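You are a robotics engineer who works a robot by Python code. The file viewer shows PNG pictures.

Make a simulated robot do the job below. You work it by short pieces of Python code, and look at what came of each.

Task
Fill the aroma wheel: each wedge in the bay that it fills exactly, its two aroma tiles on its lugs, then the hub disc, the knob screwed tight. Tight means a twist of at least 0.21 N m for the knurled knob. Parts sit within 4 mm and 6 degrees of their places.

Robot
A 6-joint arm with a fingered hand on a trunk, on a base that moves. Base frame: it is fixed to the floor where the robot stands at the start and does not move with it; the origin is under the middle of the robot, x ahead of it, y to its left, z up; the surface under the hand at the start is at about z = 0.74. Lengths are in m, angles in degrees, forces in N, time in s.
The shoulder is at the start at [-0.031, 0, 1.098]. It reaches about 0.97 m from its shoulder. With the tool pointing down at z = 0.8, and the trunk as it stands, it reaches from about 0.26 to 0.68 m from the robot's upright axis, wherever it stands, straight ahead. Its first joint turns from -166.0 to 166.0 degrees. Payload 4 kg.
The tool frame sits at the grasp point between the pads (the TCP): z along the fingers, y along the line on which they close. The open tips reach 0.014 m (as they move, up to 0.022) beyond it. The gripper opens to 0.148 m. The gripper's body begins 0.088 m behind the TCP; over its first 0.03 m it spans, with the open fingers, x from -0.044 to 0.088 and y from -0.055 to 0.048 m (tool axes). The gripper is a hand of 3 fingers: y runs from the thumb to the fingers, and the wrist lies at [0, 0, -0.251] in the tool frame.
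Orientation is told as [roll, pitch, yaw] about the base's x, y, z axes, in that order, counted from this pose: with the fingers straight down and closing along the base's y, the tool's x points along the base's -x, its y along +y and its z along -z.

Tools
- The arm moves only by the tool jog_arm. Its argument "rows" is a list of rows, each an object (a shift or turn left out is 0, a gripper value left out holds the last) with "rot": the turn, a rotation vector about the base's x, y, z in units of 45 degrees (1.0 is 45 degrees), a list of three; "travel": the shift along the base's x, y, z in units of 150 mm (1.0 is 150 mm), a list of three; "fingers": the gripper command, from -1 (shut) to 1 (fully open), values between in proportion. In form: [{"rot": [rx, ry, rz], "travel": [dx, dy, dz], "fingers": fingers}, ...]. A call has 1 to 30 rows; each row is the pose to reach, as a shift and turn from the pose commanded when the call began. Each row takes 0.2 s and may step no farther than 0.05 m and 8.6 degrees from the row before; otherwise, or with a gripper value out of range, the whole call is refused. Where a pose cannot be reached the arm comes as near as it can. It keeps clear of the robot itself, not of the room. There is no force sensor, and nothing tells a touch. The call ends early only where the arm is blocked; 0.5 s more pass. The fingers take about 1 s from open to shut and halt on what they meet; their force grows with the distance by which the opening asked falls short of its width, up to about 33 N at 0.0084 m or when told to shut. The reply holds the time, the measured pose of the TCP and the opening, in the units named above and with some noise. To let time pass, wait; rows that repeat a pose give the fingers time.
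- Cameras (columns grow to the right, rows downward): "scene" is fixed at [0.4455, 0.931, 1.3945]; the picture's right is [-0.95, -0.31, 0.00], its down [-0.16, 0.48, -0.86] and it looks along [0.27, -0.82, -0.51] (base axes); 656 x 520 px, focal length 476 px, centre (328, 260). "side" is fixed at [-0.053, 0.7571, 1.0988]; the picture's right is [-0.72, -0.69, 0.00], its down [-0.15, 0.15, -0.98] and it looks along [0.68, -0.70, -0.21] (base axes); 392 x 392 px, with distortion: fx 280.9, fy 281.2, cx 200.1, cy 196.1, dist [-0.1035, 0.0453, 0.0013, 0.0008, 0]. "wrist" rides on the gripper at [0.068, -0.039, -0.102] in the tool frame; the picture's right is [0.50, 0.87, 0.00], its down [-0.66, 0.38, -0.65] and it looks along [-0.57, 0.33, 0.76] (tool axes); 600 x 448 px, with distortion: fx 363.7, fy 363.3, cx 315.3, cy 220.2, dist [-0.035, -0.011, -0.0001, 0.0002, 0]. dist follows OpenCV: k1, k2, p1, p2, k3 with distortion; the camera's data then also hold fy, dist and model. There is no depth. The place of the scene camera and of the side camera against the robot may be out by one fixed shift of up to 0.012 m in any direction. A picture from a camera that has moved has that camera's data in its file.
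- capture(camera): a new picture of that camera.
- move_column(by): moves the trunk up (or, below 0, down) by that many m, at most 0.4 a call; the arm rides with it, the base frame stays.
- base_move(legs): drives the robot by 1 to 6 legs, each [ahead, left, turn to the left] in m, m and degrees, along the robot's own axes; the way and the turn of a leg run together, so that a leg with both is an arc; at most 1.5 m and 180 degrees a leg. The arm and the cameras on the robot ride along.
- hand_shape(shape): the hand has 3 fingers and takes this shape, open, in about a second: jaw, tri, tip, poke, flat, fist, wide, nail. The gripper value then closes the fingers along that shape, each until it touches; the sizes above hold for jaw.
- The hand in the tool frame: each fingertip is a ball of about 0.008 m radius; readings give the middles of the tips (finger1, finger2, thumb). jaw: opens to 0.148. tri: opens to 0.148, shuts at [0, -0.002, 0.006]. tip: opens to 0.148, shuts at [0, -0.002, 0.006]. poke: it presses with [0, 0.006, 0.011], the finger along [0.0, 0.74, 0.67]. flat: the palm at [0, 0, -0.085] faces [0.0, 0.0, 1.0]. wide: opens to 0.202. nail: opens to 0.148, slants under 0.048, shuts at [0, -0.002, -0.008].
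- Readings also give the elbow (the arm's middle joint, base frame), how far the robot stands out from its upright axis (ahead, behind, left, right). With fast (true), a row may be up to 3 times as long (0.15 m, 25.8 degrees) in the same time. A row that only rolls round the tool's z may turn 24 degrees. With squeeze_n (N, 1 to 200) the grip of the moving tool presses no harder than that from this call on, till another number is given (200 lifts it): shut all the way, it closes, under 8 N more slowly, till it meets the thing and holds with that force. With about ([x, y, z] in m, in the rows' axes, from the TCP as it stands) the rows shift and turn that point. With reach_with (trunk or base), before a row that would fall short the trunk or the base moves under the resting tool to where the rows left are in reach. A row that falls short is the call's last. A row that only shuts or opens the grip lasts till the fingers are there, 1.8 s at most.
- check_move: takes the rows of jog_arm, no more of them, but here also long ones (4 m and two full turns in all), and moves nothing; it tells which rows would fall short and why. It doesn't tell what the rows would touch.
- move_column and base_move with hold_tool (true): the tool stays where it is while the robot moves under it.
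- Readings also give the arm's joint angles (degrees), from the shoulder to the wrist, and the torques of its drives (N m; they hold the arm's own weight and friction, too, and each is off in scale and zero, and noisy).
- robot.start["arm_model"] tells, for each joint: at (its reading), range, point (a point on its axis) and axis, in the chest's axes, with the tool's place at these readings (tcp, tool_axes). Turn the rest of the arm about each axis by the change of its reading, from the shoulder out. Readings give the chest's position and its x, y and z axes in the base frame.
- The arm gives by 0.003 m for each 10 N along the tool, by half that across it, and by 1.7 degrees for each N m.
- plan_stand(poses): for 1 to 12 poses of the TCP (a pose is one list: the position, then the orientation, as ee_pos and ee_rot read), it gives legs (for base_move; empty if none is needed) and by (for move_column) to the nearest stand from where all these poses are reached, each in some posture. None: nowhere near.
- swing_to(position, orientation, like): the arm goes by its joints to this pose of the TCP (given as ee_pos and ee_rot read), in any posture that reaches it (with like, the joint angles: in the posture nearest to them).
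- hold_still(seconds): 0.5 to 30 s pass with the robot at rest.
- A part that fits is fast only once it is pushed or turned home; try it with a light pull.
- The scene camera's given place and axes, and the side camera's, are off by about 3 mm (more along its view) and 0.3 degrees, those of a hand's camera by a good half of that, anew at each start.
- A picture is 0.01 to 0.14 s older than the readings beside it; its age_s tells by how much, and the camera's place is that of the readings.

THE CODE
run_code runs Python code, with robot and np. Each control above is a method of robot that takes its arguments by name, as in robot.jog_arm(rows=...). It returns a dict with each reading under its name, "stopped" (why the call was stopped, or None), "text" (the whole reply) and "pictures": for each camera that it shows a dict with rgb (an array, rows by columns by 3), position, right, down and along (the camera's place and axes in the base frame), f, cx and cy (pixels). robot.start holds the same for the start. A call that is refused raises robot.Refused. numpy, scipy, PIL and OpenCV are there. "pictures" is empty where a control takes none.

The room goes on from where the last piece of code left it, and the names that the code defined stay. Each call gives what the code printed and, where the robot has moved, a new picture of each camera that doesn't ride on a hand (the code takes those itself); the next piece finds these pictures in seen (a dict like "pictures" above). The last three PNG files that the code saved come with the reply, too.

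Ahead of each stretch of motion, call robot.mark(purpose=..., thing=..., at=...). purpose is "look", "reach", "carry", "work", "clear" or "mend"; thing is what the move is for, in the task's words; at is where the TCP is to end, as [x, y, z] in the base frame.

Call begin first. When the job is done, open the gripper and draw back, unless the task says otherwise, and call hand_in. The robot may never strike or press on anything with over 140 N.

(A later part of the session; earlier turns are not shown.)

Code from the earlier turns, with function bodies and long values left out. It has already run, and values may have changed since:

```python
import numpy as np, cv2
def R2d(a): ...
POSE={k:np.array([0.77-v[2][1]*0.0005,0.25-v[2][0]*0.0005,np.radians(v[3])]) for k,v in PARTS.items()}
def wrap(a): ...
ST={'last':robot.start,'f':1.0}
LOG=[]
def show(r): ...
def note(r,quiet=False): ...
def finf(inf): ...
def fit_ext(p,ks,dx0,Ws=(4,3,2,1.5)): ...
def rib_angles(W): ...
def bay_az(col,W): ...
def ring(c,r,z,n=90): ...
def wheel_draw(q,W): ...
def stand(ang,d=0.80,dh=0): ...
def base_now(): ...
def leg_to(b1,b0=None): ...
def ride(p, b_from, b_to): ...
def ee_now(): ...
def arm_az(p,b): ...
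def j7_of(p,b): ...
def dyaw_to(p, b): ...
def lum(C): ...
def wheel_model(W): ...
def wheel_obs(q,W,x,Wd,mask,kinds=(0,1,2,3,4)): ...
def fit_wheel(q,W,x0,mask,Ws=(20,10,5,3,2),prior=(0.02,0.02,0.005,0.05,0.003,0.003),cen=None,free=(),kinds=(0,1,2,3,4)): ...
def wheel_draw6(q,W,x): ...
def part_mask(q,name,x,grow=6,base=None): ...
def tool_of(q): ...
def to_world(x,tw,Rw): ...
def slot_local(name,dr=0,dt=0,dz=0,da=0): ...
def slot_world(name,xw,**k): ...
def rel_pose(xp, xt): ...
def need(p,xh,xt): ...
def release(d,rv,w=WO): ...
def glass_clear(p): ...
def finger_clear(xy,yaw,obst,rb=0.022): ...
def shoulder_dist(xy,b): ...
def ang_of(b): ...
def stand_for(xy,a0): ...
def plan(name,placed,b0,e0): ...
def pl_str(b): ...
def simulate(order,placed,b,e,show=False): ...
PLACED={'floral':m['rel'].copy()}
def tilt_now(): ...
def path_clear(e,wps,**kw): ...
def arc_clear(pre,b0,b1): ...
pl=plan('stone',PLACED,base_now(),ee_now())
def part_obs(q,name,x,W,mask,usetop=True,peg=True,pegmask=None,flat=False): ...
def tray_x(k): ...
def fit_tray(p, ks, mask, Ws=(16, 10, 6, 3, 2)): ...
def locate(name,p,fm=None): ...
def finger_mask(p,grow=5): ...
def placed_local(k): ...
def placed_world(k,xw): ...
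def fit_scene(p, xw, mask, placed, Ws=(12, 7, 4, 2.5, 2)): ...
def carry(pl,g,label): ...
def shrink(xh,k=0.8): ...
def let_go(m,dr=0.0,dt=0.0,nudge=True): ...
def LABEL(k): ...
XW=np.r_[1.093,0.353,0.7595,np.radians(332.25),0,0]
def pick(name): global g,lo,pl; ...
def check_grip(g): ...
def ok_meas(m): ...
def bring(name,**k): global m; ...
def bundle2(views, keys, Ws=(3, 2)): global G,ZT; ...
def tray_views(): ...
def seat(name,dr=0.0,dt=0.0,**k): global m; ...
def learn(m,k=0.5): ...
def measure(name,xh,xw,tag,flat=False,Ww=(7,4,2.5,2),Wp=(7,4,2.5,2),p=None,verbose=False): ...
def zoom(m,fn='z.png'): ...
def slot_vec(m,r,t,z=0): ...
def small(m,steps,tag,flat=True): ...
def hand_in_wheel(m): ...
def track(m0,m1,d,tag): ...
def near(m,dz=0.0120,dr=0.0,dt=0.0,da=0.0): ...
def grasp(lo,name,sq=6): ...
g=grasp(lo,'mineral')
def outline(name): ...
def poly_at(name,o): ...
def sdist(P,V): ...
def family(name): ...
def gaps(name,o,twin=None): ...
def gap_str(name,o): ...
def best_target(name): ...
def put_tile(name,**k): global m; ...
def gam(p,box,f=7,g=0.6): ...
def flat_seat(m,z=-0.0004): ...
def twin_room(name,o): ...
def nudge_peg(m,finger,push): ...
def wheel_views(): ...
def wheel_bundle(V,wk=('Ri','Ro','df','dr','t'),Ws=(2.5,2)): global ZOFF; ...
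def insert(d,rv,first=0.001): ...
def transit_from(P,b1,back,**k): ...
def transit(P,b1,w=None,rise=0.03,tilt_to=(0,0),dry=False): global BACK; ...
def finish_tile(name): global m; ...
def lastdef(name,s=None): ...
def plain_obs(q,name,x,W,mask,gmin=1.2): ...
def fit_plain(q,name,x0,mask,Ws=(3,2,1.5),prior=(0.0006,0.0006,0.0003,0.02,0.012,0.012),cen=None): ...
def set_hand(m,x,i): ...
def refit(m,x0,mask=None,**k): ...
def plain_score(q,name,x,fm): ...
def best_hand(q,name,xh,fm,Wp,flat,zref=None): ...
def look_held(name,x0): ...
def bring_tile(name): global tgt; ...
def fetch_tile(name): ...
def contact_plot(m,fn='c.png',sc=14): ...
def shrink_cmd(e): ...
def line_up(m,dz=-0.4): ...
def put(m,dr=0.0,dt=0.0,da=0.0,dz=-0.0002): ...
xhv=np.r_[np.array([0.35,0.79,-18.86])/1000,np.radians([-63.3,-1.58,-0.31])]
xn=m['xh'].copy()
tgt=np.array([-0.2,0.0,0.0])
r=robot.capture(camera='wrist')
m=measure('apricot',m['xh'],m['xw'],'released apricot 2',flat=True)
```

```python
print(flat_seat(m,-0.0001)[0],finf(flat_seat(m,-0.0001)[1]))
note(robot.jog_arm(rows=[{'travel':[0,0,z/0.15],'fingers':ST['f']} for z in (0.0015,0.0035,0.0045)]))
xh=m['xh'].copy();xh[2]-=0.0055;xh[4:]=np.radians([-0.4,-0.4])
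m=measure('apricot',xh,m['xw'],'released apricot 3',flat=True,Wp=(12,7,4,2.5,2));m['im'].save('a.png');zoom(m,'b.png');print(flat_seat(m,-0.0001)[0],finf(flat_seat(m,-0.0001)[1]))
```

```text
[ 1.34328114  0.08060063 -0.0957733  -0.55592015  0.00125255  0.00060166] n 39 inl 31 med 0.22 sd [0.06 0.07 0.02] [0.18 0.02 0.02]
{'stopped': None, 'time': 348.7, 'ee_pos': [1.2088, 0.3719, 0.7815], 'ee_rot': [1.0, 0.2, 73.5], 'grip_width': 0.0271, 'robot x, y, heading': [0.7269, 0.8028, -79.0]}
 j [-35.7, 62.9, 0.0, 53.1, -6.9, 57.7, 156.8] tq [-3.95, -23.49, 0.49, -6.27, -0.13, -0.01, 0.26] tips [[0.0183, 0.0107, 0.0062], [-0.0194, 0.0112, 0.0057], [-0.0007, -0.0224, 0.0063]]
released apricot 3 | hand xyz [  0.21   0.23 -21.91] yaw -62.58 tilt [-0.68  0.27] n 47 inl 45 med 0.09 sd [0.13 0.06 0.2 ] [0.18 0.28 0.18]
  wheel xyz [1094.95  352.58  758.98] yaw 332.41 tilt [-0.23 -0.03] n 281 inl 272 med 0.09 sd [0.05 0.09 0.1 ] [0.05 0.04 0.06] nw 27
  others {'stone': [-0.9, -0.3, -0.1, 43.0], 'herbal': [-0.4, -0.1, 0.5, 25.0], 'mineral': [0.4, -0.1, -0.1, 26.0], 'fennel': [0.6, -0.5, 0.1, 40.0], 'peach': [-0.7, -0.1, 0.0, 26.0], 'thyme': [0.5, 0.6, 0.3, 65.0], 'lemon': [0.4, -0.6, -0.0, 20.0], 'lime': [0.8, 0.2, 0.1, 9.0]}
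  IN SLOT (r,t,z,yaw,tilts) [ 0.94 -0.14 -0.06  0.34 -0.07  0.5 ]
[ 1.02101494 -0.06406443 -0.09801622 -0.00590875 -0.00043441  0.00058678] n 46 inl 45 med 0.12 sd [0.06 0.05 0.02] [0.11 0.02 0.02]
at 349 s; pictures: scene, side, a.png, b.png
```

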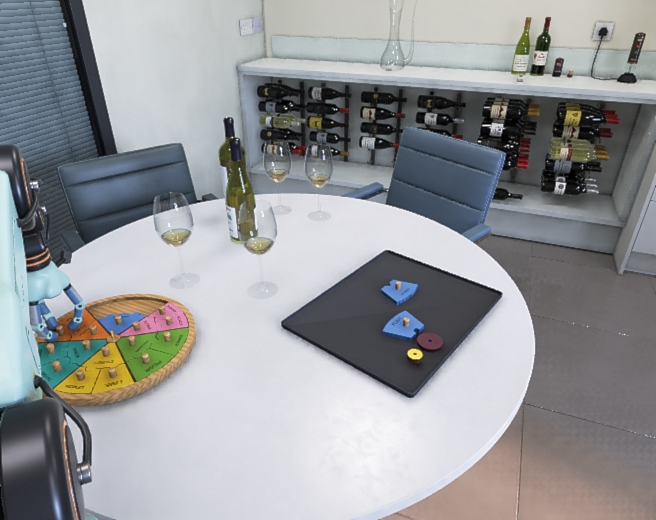

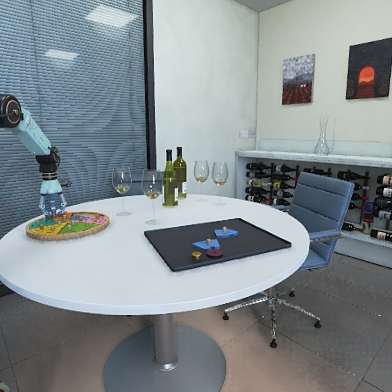

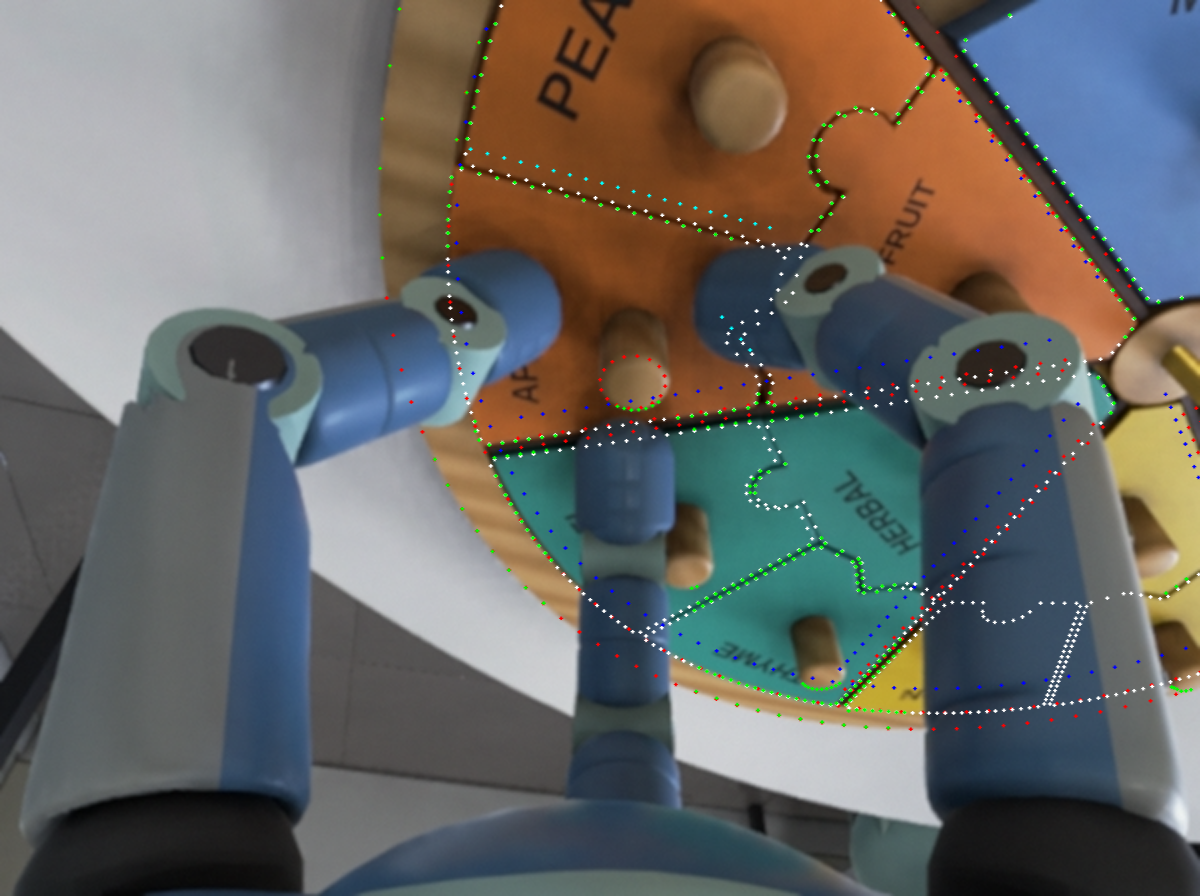

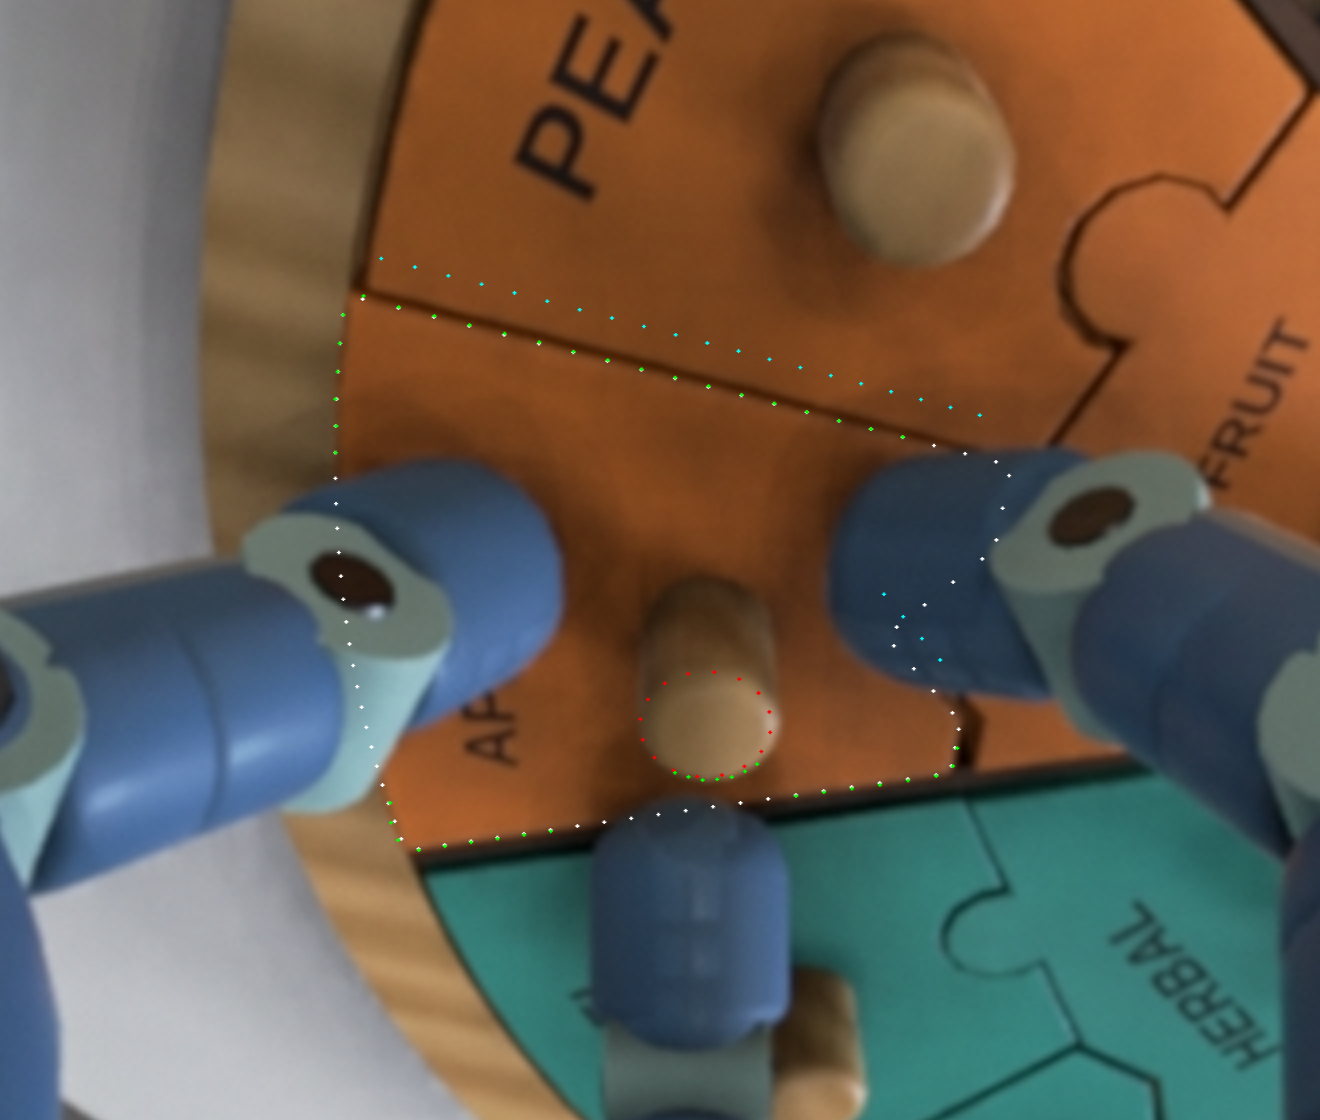

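```python
PLACED['apricot']=flat_seat(m,-0.0001)[0];learn(m)
s=lastdef('let_go',open('mot.py').read()).replace("[dict(row,fingers=fval(WO)),dict(row,fingers=fval(WO))]","[dict(row,fingers=fval(WO)),dict(row,fingers=fval(WO),travel=list((np.array(d)*bool(nudge)+[0,0,0.003])/0.15))]").replace("m=measure(name,m['xh'],m['xw'],'released '+name,flat=True)","m=measure(name,m['xh']-[0,0,0.0025+max(0,m['rel'][2]+d[2]*1000*bool(nudge))/1000,0,0,0],m['xw'],'released '+name,flat=True,Wp=(12,7,4,2.5,2))")
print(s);exec(s);open('mot.py','a').write('\n'+s)
for k in ['chalk','flint']: print(pl_str(plan(k,PLACED,base_now(),ee_now())),POSE[k],np.round(slot_world(k,XW),3))
print(best_target('chalk'),best_target('flint'),PLACED['mineral'],gap_str('chalk',best_target('chalk')),twin_room('chalk',best_target('chalk')),twin_room('flint',best_target('flint')))
```

```text
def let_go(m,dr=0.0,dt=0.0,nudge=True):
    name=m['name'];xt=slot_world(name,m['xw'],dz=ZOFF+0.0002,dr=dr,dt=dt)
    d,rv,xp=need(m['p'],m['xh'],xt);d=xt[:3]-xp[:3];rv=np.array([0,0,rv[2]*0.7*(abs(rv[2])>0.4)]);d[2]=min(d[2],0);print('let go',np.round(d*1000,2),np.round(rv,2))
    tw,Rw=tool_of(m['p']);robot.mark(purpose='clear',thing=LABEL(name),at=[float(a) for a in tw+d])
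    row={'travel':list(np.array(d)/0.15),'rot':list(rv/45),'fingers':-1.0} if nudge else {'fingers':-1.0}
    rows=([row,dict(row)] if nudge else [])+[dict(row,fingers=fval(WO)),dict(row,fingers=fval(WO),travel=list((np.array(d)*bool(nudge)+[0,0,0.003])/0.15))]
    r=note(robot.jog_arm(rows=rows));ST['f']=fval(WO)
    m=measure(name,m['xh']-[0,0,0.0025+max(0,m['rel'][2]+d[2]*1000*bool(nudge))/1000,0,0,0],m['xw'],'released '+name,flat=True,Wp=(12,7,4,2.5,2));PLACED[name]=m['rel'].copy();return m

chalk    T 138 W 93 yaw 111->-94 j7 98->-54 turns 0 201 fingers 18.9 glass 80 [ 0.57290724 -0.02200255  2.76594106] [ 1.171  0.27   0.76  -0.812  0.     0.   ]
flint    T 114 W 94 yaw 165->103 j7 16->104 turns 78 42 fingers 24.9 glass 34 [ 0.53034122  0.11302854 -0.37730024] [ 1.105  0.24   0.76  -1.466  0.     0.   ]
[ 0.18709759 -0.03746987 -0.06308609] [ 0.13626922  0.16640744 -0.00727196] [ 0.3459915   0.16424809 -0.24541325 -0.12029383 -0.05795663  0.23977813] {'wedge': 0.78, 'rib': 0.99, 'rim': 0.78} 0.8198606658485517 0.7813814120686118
at 349 s; pictures: none, as the robot has not moved
```

```python
pick('chalk')
sl=slot_world('chalk',XW);xh=g['xh'];yaw=wrap(np.degrees(sl[3]-xh[3]));P=np.r_[sl[:2]-R2d(np.radians(yaw))@xh[:2],0.835,yaw]
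nr=len(transit(P,pl['bW'],dry=True));print('rows',nr);assert nr<=30
bring_tile('chalk')
```

```text
chalk    T 138 W 93 yaw 111->-94 j7 98->-54 turns 0 201 fingers 18.9 glass 80
transit d [-0.62  -0.197  0.048] turn 0 j7 100 bow 0.03 glass 0.060 arc [0.206 0.768]
base [0.3017, 0.5604, -41.7] for [  0.3    0.56 -41.5 ] [] None
{'stopped': None, 'time': 357.4, 'ee_pos': [0.5674, -0.0237, 0.8298], 'ee_rot': [0.0, 0.3, 110.5], 'grip_width': 0.0268, 'robot x, y, heading': [0.3017, 0.5604, -41.7]}
 j [22.5, 56.1, 0.0, 56.7, 3.9, 58.7, 93.4] tq [-0.54, -23.17, 0.31, -6.44, -0.03, -0.05, 0.27] tips [[0.0183, 0.0107, 0.0062], [-0.0194, 0.0112, 0.0057], [-0.0007, -0.0224, 0.0063]]
camera off [-0.2 -1.3 -0.6  1.2  7.8 -0.2] med 0.05 n 98
found chalk xyz [572.92 -22.01 751.4 ] yaw 158.43 tilt [ 0. -0.] n 55 inl 55 med 0.05 sd [0.05 0.05 0.15] [0.09 0.06 0.06] | off [ 0. -0.  0.] | move [  4.9   1.6 -58.8]
{'stopped': None, 'time': 360.1, 'ee_pos': [0.5747, -0.0207, 0.7714], 'ee_rot': [0.1, 0.2, 110.5], 'grip_width': 0.0083, 'robot x, y, heading': [0.3019, 0.5606, -41.7]}
 j [21.7, 62.4, 0.0, 54.0, 3.9, 55.2, 94.0] tq [-0.2, -23.98, 0.45, -6.07, -0.07, -0.01, 0.31] tips [[0.0103, 0.0063, 0.0056], [-0.0108, 0.0061, 0.0062], [-0.0001, -0.0109, 0.0062]]
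held xyz [ -0.04  -1.6  -19.64] yaw 48.15 tilt [-0.5  -0.15] n 52 inl 49 med 0.18 sd [0.12 0.05 0.19] [0.11 0.17 0.15]
transit d [0.354 0.434 0.064] turn 200 j7 -58 bow 0.00 glass 0.075 arc [0.08  0.769]
rows 28
target [ 0.19 -0.04 -0.06] {'wedge': 0.78, 'rib': 0.99, 'rim': 0.78}
transit d [0.354 0.434 0.064] turn 200 j7 -58 bow 0.00 glass 0.075 arc [0.08  0.769]
base [0.8304, 0.8177, -86.8] for [  0.837   0.819 -87.   ] [] None
{'stopped': None, 'time': 371.9, 'ee_pos': [1.173, 0.2732, 0.8354], 'ee_rot': [0.0, -0.3, -94.0], 'grip_width': 0.0087, 'robot x, y, heading': [0.8304, 0.8177, -86.8]}
 j [-27.6, 56.0, 0.0, 56.6, -4.9, 59.3, -52.7] tq [-3.47, -23.0, 0.31, -6.32, -0.19, 0.02, 0.35] tips [[0.0107, 0.0059, 0.0054], [-0.0092, 0.0058, 0.0064], [0.0005, -0.0111, 0.005]]
hover chalk | hand xyz [ -0.02  -1.5  -19.45] yaw 49.30 tilt [-1.9  -0.07] n 58 inl 53 med 0.26 sd [0.12 0.06 0.17] [0.11 0.17 0.14]
  wheel xyz [1094.85  353.03  760.15] yaw 332.26 tilt [0.43 0.06] n 255 inl 253 med 0.08 sd [0.1  0.09 0.2 ] [0.05 0.1  0.07] nw 50
  others {'floral': [-0.8, 0.0, -0.1, 12.0], 'stone': [-0.9, -0.0, -0.1, 13.0], 'mineral': [0.3, 0.2, -0.2, 45.0], 'peach': [-0.9, 0.2, -0.0, 61.0], 'jasmine': [0.1, -0.2, 0.2, 59.0], 'apricot': [1.0, 0.3, 0.0, 15.0]}
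  IN SLOT (r,t,z,yaw,tilts) [-2.79  2.31 56.34  1.68 -1.69  0.81]
near [ -0.2  -3.7 -44.3] [ 0.56 -1.39 -1.76]
{'stopped': None, 'time': 373.2, 'ee_pos': [1.1701, 0.2699, 0.7908], 'ee_rot': [1.1, 0.3, -95.5], 'grip_width': 0.0085, 'robot x, y, heading': [0.8303, 0.8177, -86.8]}
 j [-26.6, 60.7, 0.0, 54.6, -3.5, 56.4, -52.7] tq [-3.54, -24.04, 0.22, -5.59, -0.11, -0.11, 0.29] tips [[0.0107, 0.0059, 0.0054], [-0.0098, 0.0046, 0.0062], [0.0003, -0.0124, 0.0057]]
near chalk | hand xyz [ -0.41  -1.67 -19.15] yaw 49.43 tilt [-0.63 -0.45] n 48 inl 44 med 0.13 sd [0.13 0.06 0.17] [0.13 0.15 0.23]
  wheel xyz [1091.99  353.32  758.55] yaw 332.25 tilt [-0.11 -0.5 ] n 201 inl 197 med 0.07 sd [0.13 0.11 0.22] [0.05 0.1  0.08] nw 27
  others {'floral': [-0.6, 0.2, 0.0, 14.0], 'stone': [-0.9, -0.2, -0.0, 17.0], 'mineral': [0.5, 0.4, -0.3, 40.0], 'peach': [-0.4, -0.1, -0.1, 60.0], 'jasmine': [0.5, 0.1, 0.2, 30.0], 'apricot': [0.0, 0.0, -0.0, 13.0]}
  IN SLOT (r,t,z,yaw,tilts) [-0.23 -0.54 11.35  0.24 -0.24 -0.05]
  track near cmd(rad,tan) [ 3.09 -1.99] err [-0.04 -0.55  0.57]
target [ 0.26 -0.08 -0.12] {'wedge': 0.7, 'rib': 1.03, 'rim': 0.7} now {'wedge': 0.01, 'rib': 1.18, 'rim': 0.9}
at 373 s; pictures: scene, side, a.png, b.png, c.png
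```

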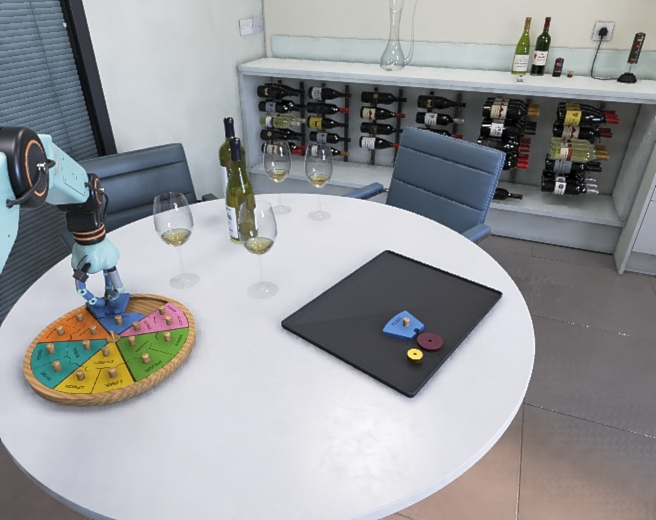

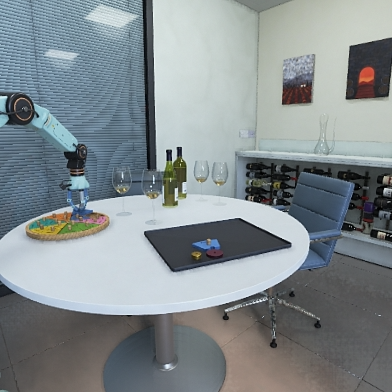

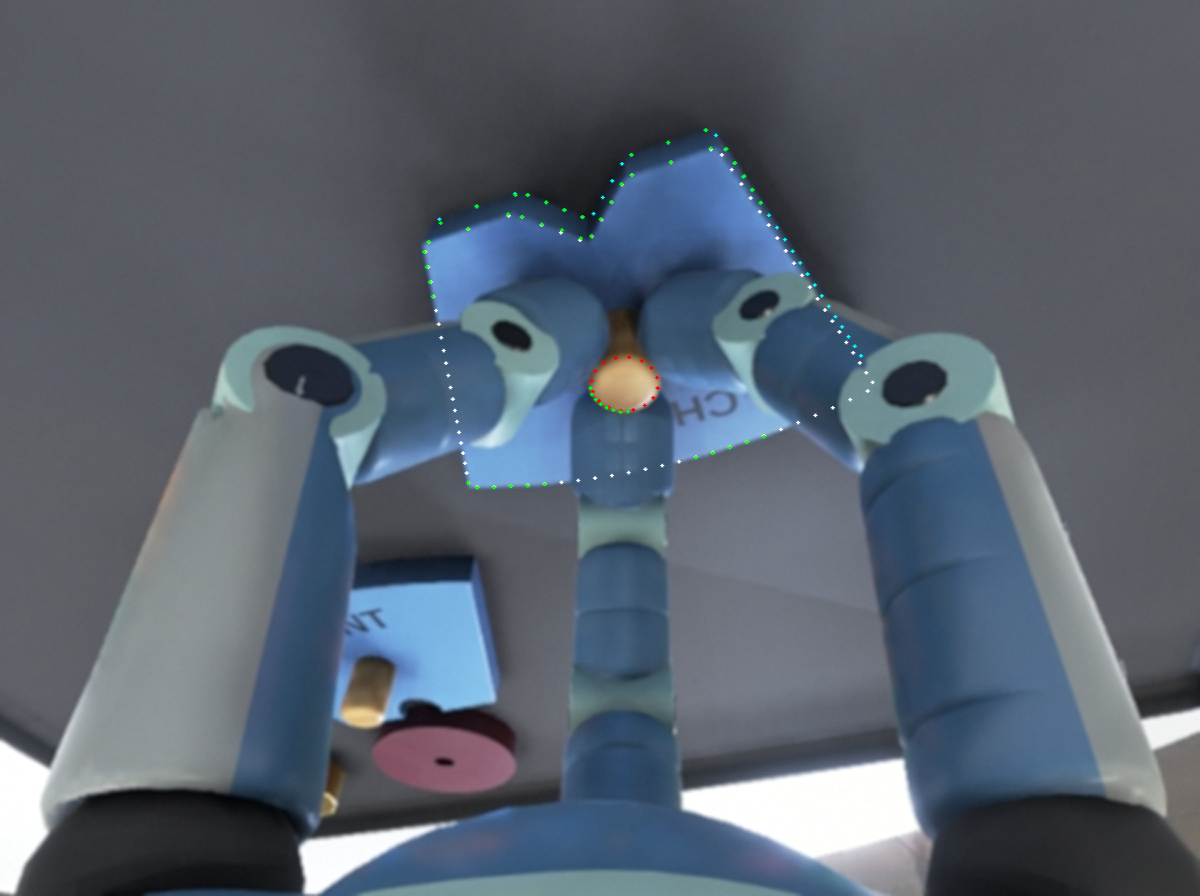

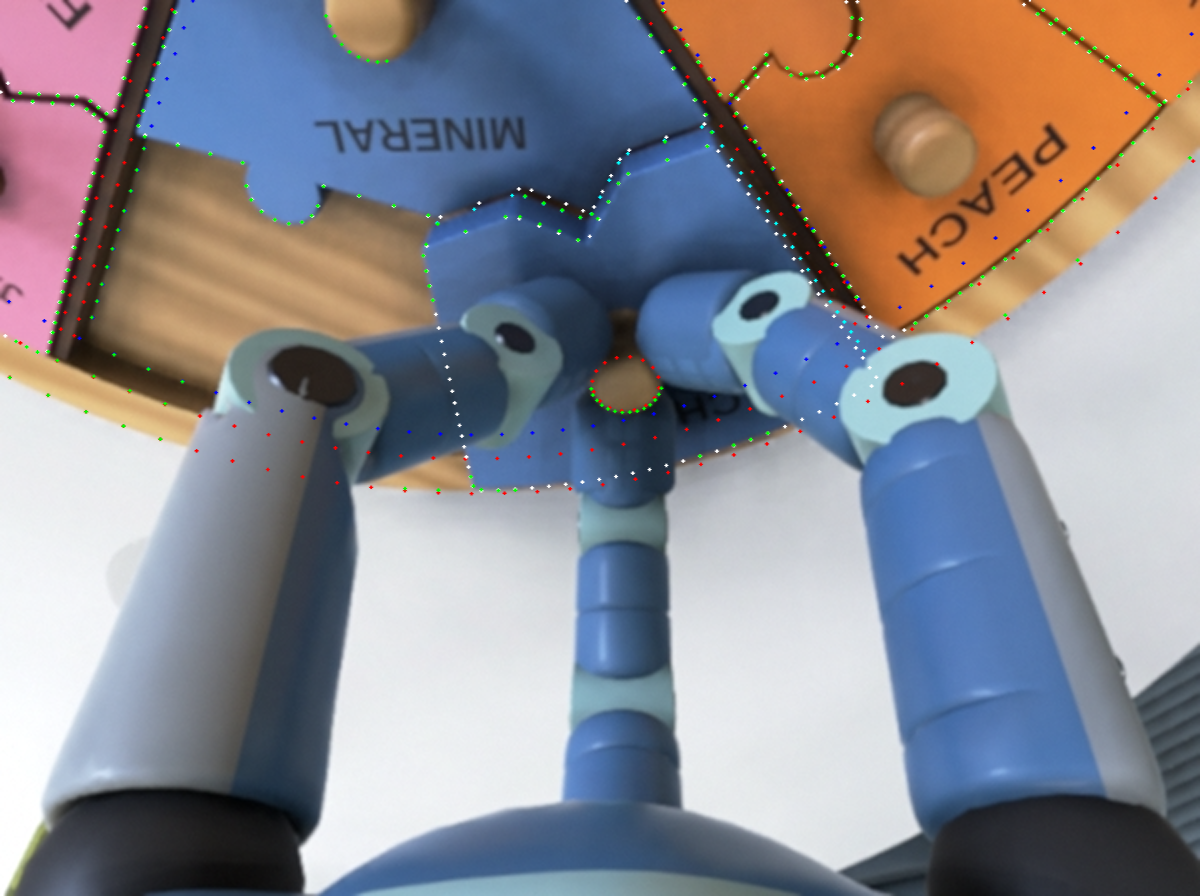

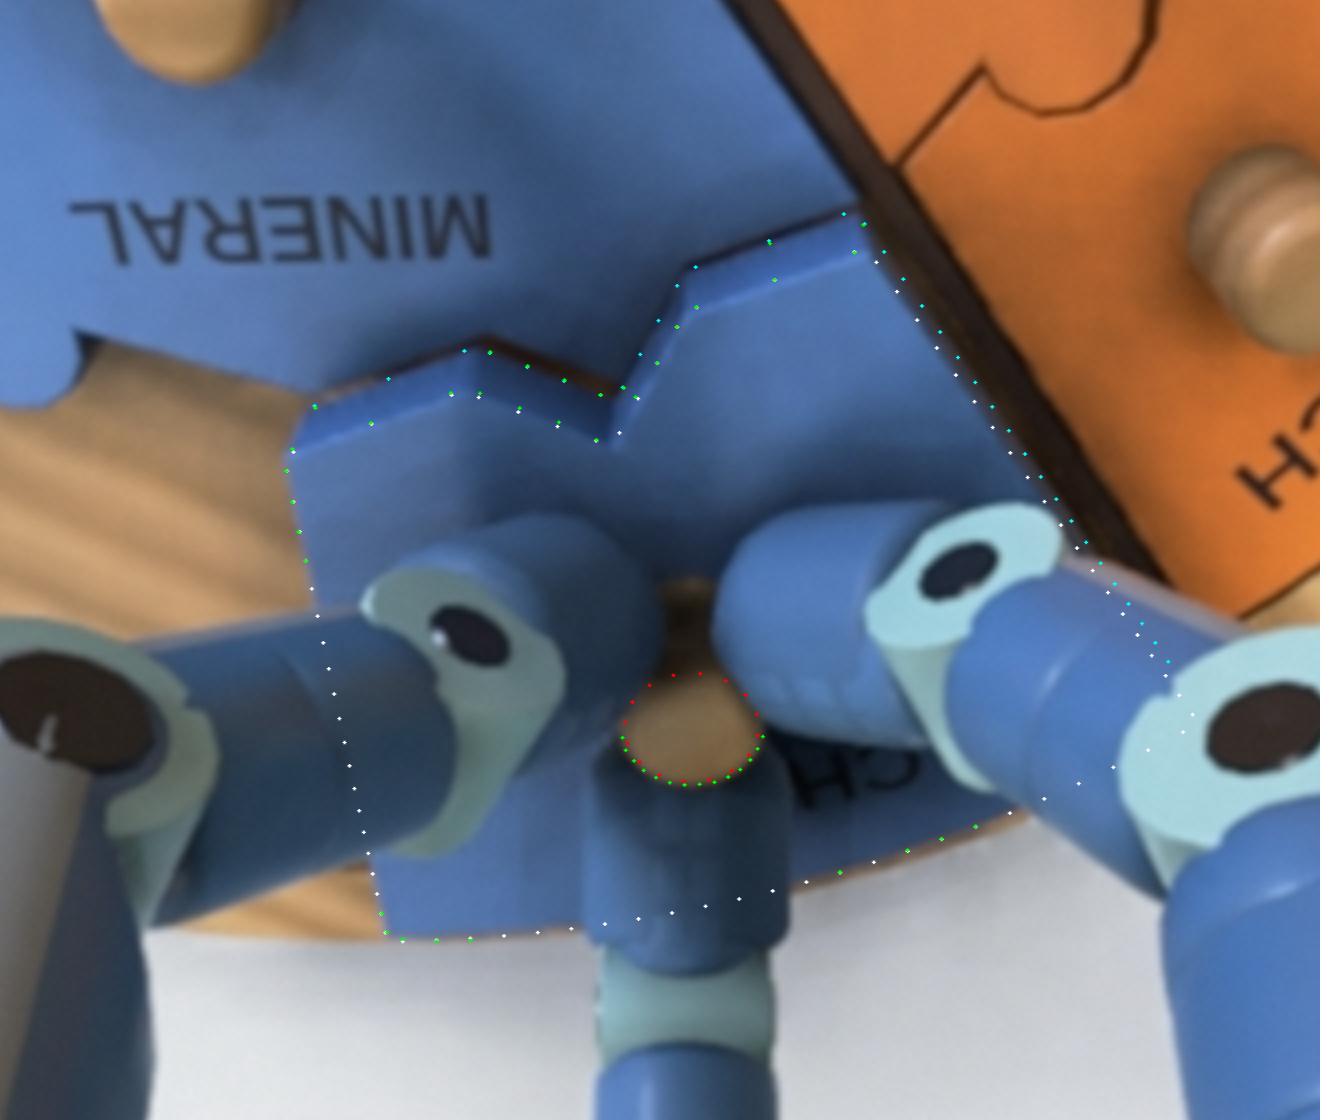

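```python
def put_cmd(name,er,et,ya=0,zend=0.2):
    global m
    z=zend-m['rel'][2];m0=m
    m=small(m,[(er*0.7,et*0.7,-0.25,ya),(er,et,-0.6,ya),(er,et,-1.1,ya),(er,et,-2.7,ya),(er,et,-5.1,ya),(er,et,-8.4,ya),(er,et,z,ya)],'in '+name);m['im'].save('a.png');rel=m['rel'];print(gap_str(name,rel[[0,1,3]]))
    assert ok_meas(m) and rel[2]<2.2 and np.linalg.norm(rel[4:])<1.8 and np.linalg.norm(rel[:2])<2.2,'not seated'
    finish_tile(name)
put_cmd('chalk',0.62,0.2,-0.25)
```

```text
{'stopped': None, 'time': 375.0, 'ee_pos': [1.172, 0.2678, 0.7797], 'ee_rot': [1.6, 0.6, -96.1], 'grip_width': 0.009, 'robot x, y, heading': [0.8303, 0.8177, -86.8]}
 j [-26.4, 61.9, 0.0, 53.9, -2.9, 55.7, -52.7] tq [-3.71, -23.45, 0.51, -6.21, -0.13, -0.17, 0.32] tips [[0.0107, 0.0059, 0.0054], [-0.01, 0.0049, 0.0043], [-0.0004, -0.0118, 0.0047]]
in chalk | hand xyz [ -0.29  -1.74 -19.12] yaw 49.60 tilt [-0.4  -0.82] n 52 inl 51 med 0.16 sd [0.07 0.06 0.13] [0.11 0.15 0.14]
  wheel xyz [1092.63  353.87  759.28] yaw 332.27 tilt [0.15 0.1 ] n 198 inl 195 med 0.08 sd [0.1  0.08 0.14] [0.04 0.06 0.05] nw 37
  others {'floral': [-0.8, 0.1, -0.0, 12.0], 'stone': [-0.8, -0.4, -0.0, 17.0], 'mineral': [0.4, 0.3, -0.2, 41.0], 'peach': [-0.8, -0.0, 0.0, 56.0], 'jasmine': [0.4, -0.0, 0.2, 25.0], 'apricot': [1.0, -0.0, 0.0, 10.0]}
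  IN SLOT (r,t,z,yaw,tilts) [ 0.66 -0.48  2.28 -0.1   0.41 -1.22]
{'wedge': 0.85, 'rib': 1.55, 'rim': 0.28}
Traceback (most recent call last):
  File "code110", line 7, in <module>
    put_cmd('chalk',0.62,0.2,-0.25)
    ~~~~~~~^^^^^^^^^^^^^^^^^^^^^^^^
  File "code110", line 5, in put_cmd
    assert ok_meas(m) and rel[2]<2.2 and np.linalg.norm(rel[4:])<1.8 and np.linalg.norm(rel[:2])<2.2,'not seated'
           ^^^^^^^^^^^^^^^^^^^^^^^^^^^^^^^^^^^^^^^^^^^^^^^^^^^^^^^^^^^^^^^^^^^^^^^^^^^^^^^^^^^^^^^^^
AssertionError: not seated
at 375 s; pictures: scene, side, a.png
```

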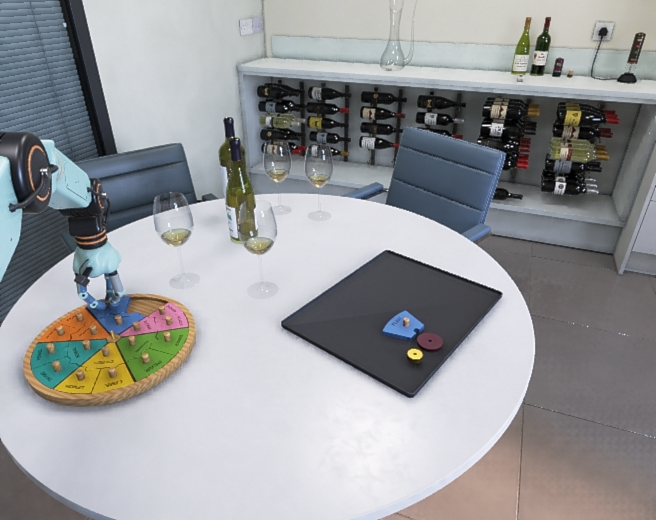

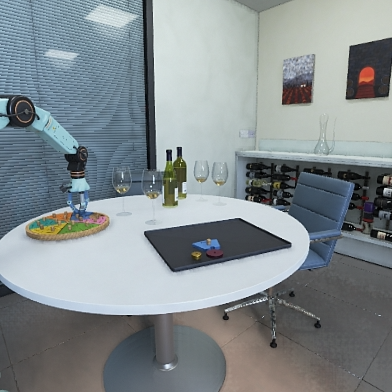

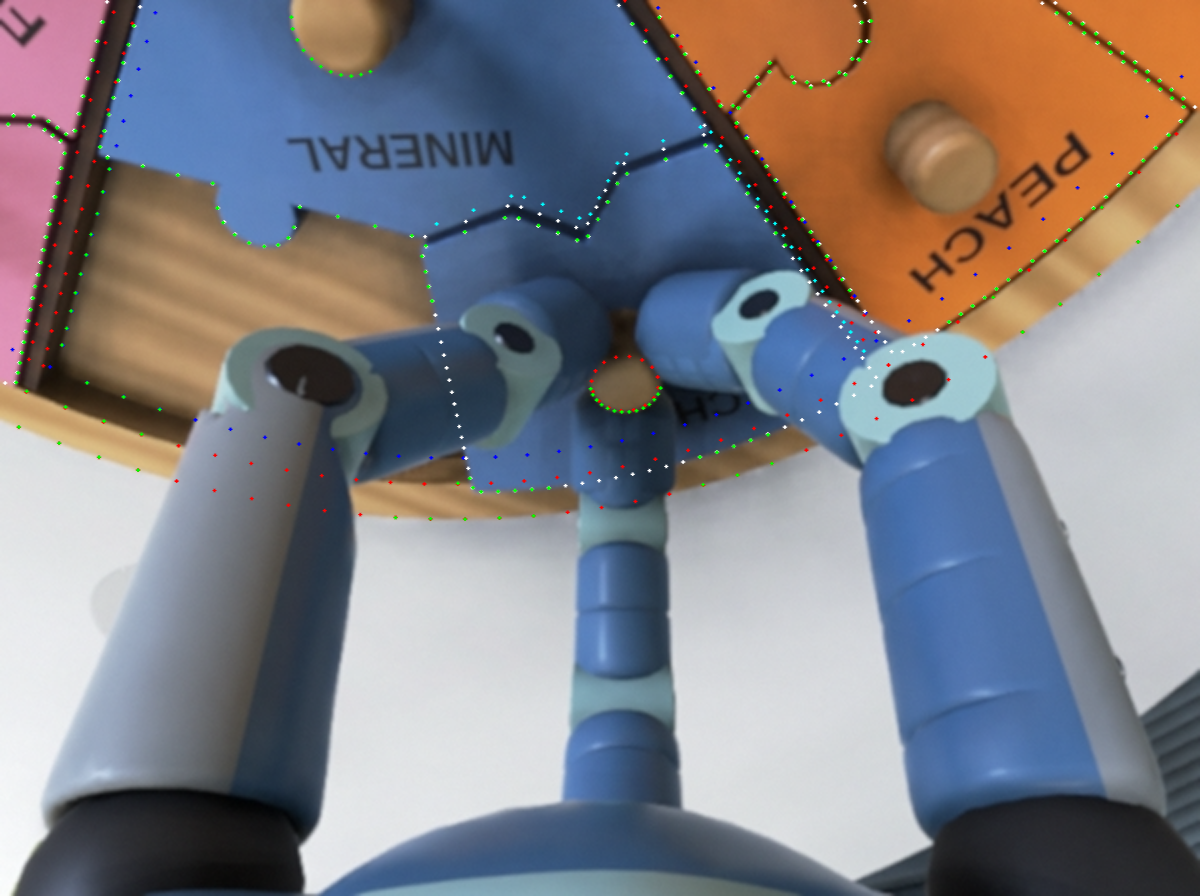

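```python
tgt=np.array([0.4,0.3,-0.1]);m['rel'][2]-=0.0
print(twin_room('chalk',tgt),twin_room('chalk',m['rel'][[0,1,3]]));finish_tile('chalk')
```

```text
0.7834153643651982 0.7687092878867621
room for twin 0.77 of 0.78
let go [ 0.38  0.73 -2.08] [0. 0. 0.]
{'stopped': None, 'time': 376.9, 'ee_pos': [1.174, 0.2693, 0.7823], 'ee_rot': [1.6, 0.6, -96.1], 'grip_width': 0.0266, 'robot x, y, heading': [0.8303, 0.8177, -86.8]}
 j [-26.5, 61.8, 0.0, 54.1, -2.9, 55.7, -52.6] tq [-3.16, -22.94, 0.21, -5.74, -0.3, 0.32, 0.36] tips [[0.0098, 0.0046, 0.0019], [-0.0098, 0.005, 0.0023], [0.0001, -0.0154, 0.003]]
released chalk | hand xyz [  0.62  -4.62 -20.85] yaw 48.69 tilt [-0.6 -1.5] n 45 inl 36 med 0.22 sd [0.1  0.09 0.18] [0.13 0.27 0.17]
  wheel xyz [1092.18  352.09  759.69] yaw 332.29 tilt [0.16 0.04] n 198 inl 196 med 0.07 sd [0.1  0.09 0.13] [0.04 0.06 0.05] nw 37
  others {'floral': [-0.8, 0.1, -0.0, 12.0], 'stone': [-0.8, -0.3, -0.0, 18.0], 'mineral': [-0.3, -0.4, -0.1, 41.0], 'peach': [-0.8, 0.0, -0.0, 55.0], 'jasmine': [0.4, -0.0, 0.2, 24.0], 'apricot': [1.0, -0.0, -0.0, 11.0]}
  IN SLOT (r,t,z,yaw,tilts) [-0.76 -1.56  0.71 -1.01 -0.27 -1.57]
Traceback (most recent call last):
  File "code111", line 2, in <module>
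    print(twin_room('chalk',tgt),twin_room('chalk',m['rel'][[0,1,3]]));finish_tile('chalk')
                                                                       ~~~~~~~~~~~^^^^^^^^^
AssertionError: check seat
at 377 s; pictures: scene, side, a.png
```

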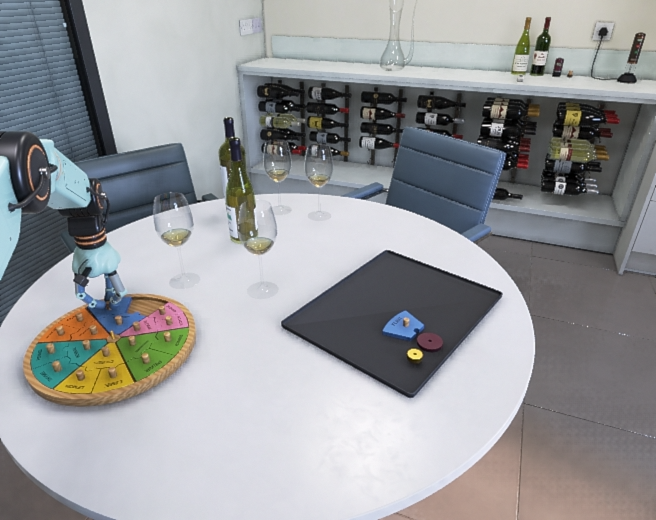

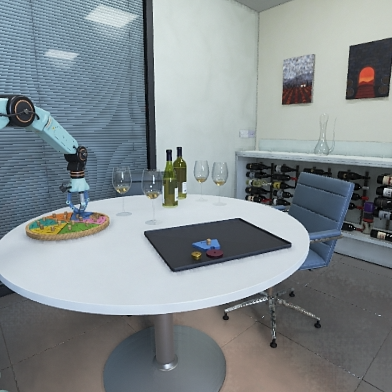

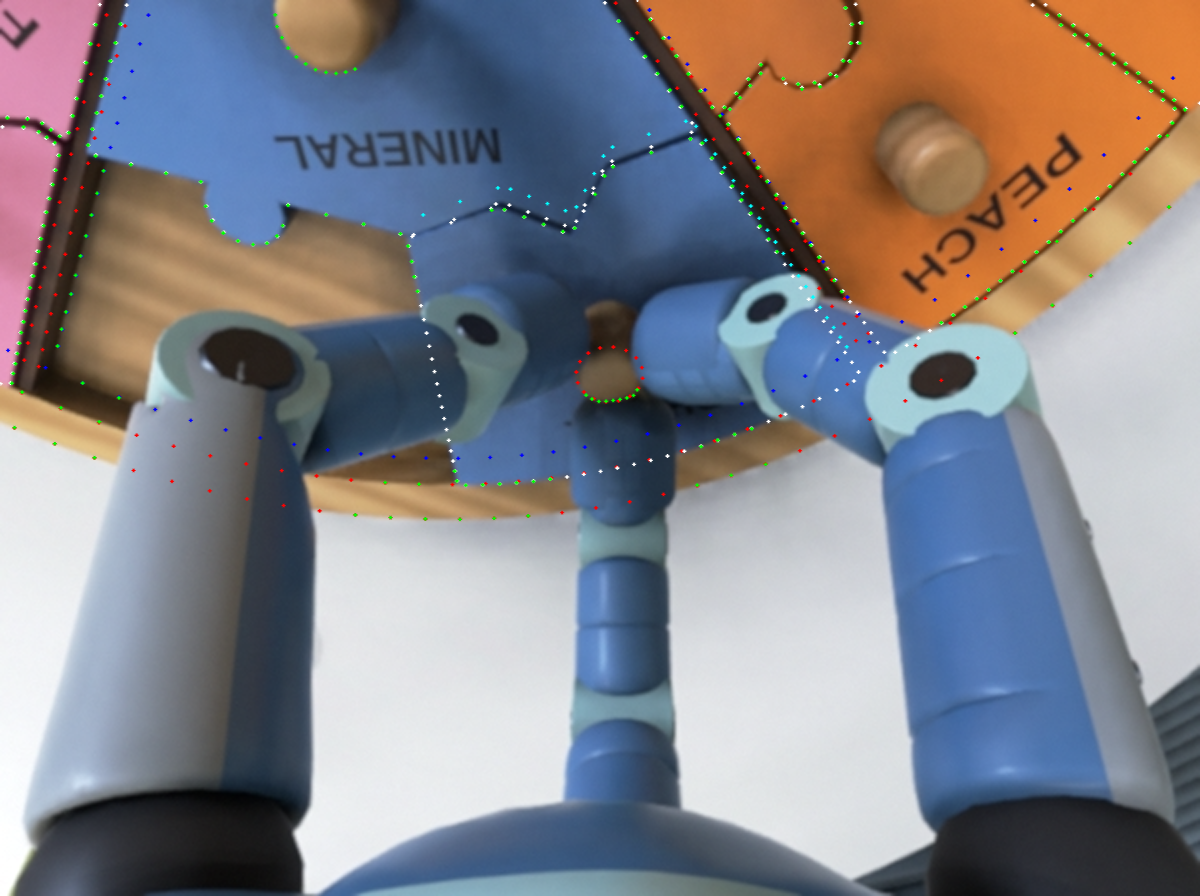

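```python
note(robot.jog_arm(rows=[{'travel':[0,0,z/0.15],'fingers':ST['f']} for z in (0.0012,0.002)]))
xh=m['xh'].copy();xh[2]-=0.0025;xh[4:]=np.radians([-0.4,-0.4])
m=measure('chalk',xh,m['xw'],'released chalk 2',flat=True,Wp=(12,7,4,2.5,2));m['im'].save('a.png');zoom(m,'b.png');fs,fi=flat_seat(m,-0.0001);print(fs,finf(fi));learn(m);print(PLACED['mineral'],twin_room('chalk',fs[[0,1,3]]))
```

```text
{'stopped': None, 'time': 377.7, 'ee_pos': [1.1717, 0.2707, 0.7828], 'ee_rot': [1.5, 0.5, -96.2], 'grip_width': 0.0281, 'robot x, y, heading': [0.8303, 0.8177, -86.8]}
 j [-26.5, 61.4, 0.0, 54.7, -2.9, 55.5, -52.5] tq [-3.89, -23.38, 0.27, -5.8, -0.1, -0.03, 0.32] tips [[0.0198, 0.0111, 0.0059], [-0.0196, 0.0109, 0.0056], [-0.0002, -0.0224, 0.0066]]
released chalk 2 | hand xyz [  1.11  -3.6  -22.68] yaw 48.57 tilt [-1.93 -0.33] n 51 inl 49 med 0.16 sd [0.12 0.09 0.2 ] [0.12 0.14 0.15]
  wheel xyz [1093.61  352.21  759.88] yaw 332.29 tilt [0.1  0.07] n 202 inl 198 med 0.08 sd [0.1  0.09 0.13] [0.04 0.06 0.05] nw 39
  others {'floral': [-0.7, 0.1, 0.0, 13.0], 'stone': [-0.8, -0.3, -0.1, 18.0], 'mineral': [-0.3, -0.4, -0.1, 44.0], 'peach': [-0.8, -0.0, 0.0, 50.0], 'jasmine': [0.4, -0.0, 0.2, 26.0], 'apricot': [1.0, -0.0, -0.0, 12.0]}
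  IN SLOT (r,t,z,yaw,tilts) [-0.63 -1.44 -0.16 -1.1  -0.21  0.27]
[-0.73200519 -1.4305187  -0.10225429 -0.99744856 -0.0029303   0.00495429] n 50 inl 46 med 0.20 sd [0.05 0.04 0.02] [0.1  0.02 0.02]
[-0.0935911  -0.24902956 -0.24541325 -0.14324635 -0.05795663  0.23977813] 0.005245672839656869
at 378 s; pictures: scene, side, a.png, b.png
```

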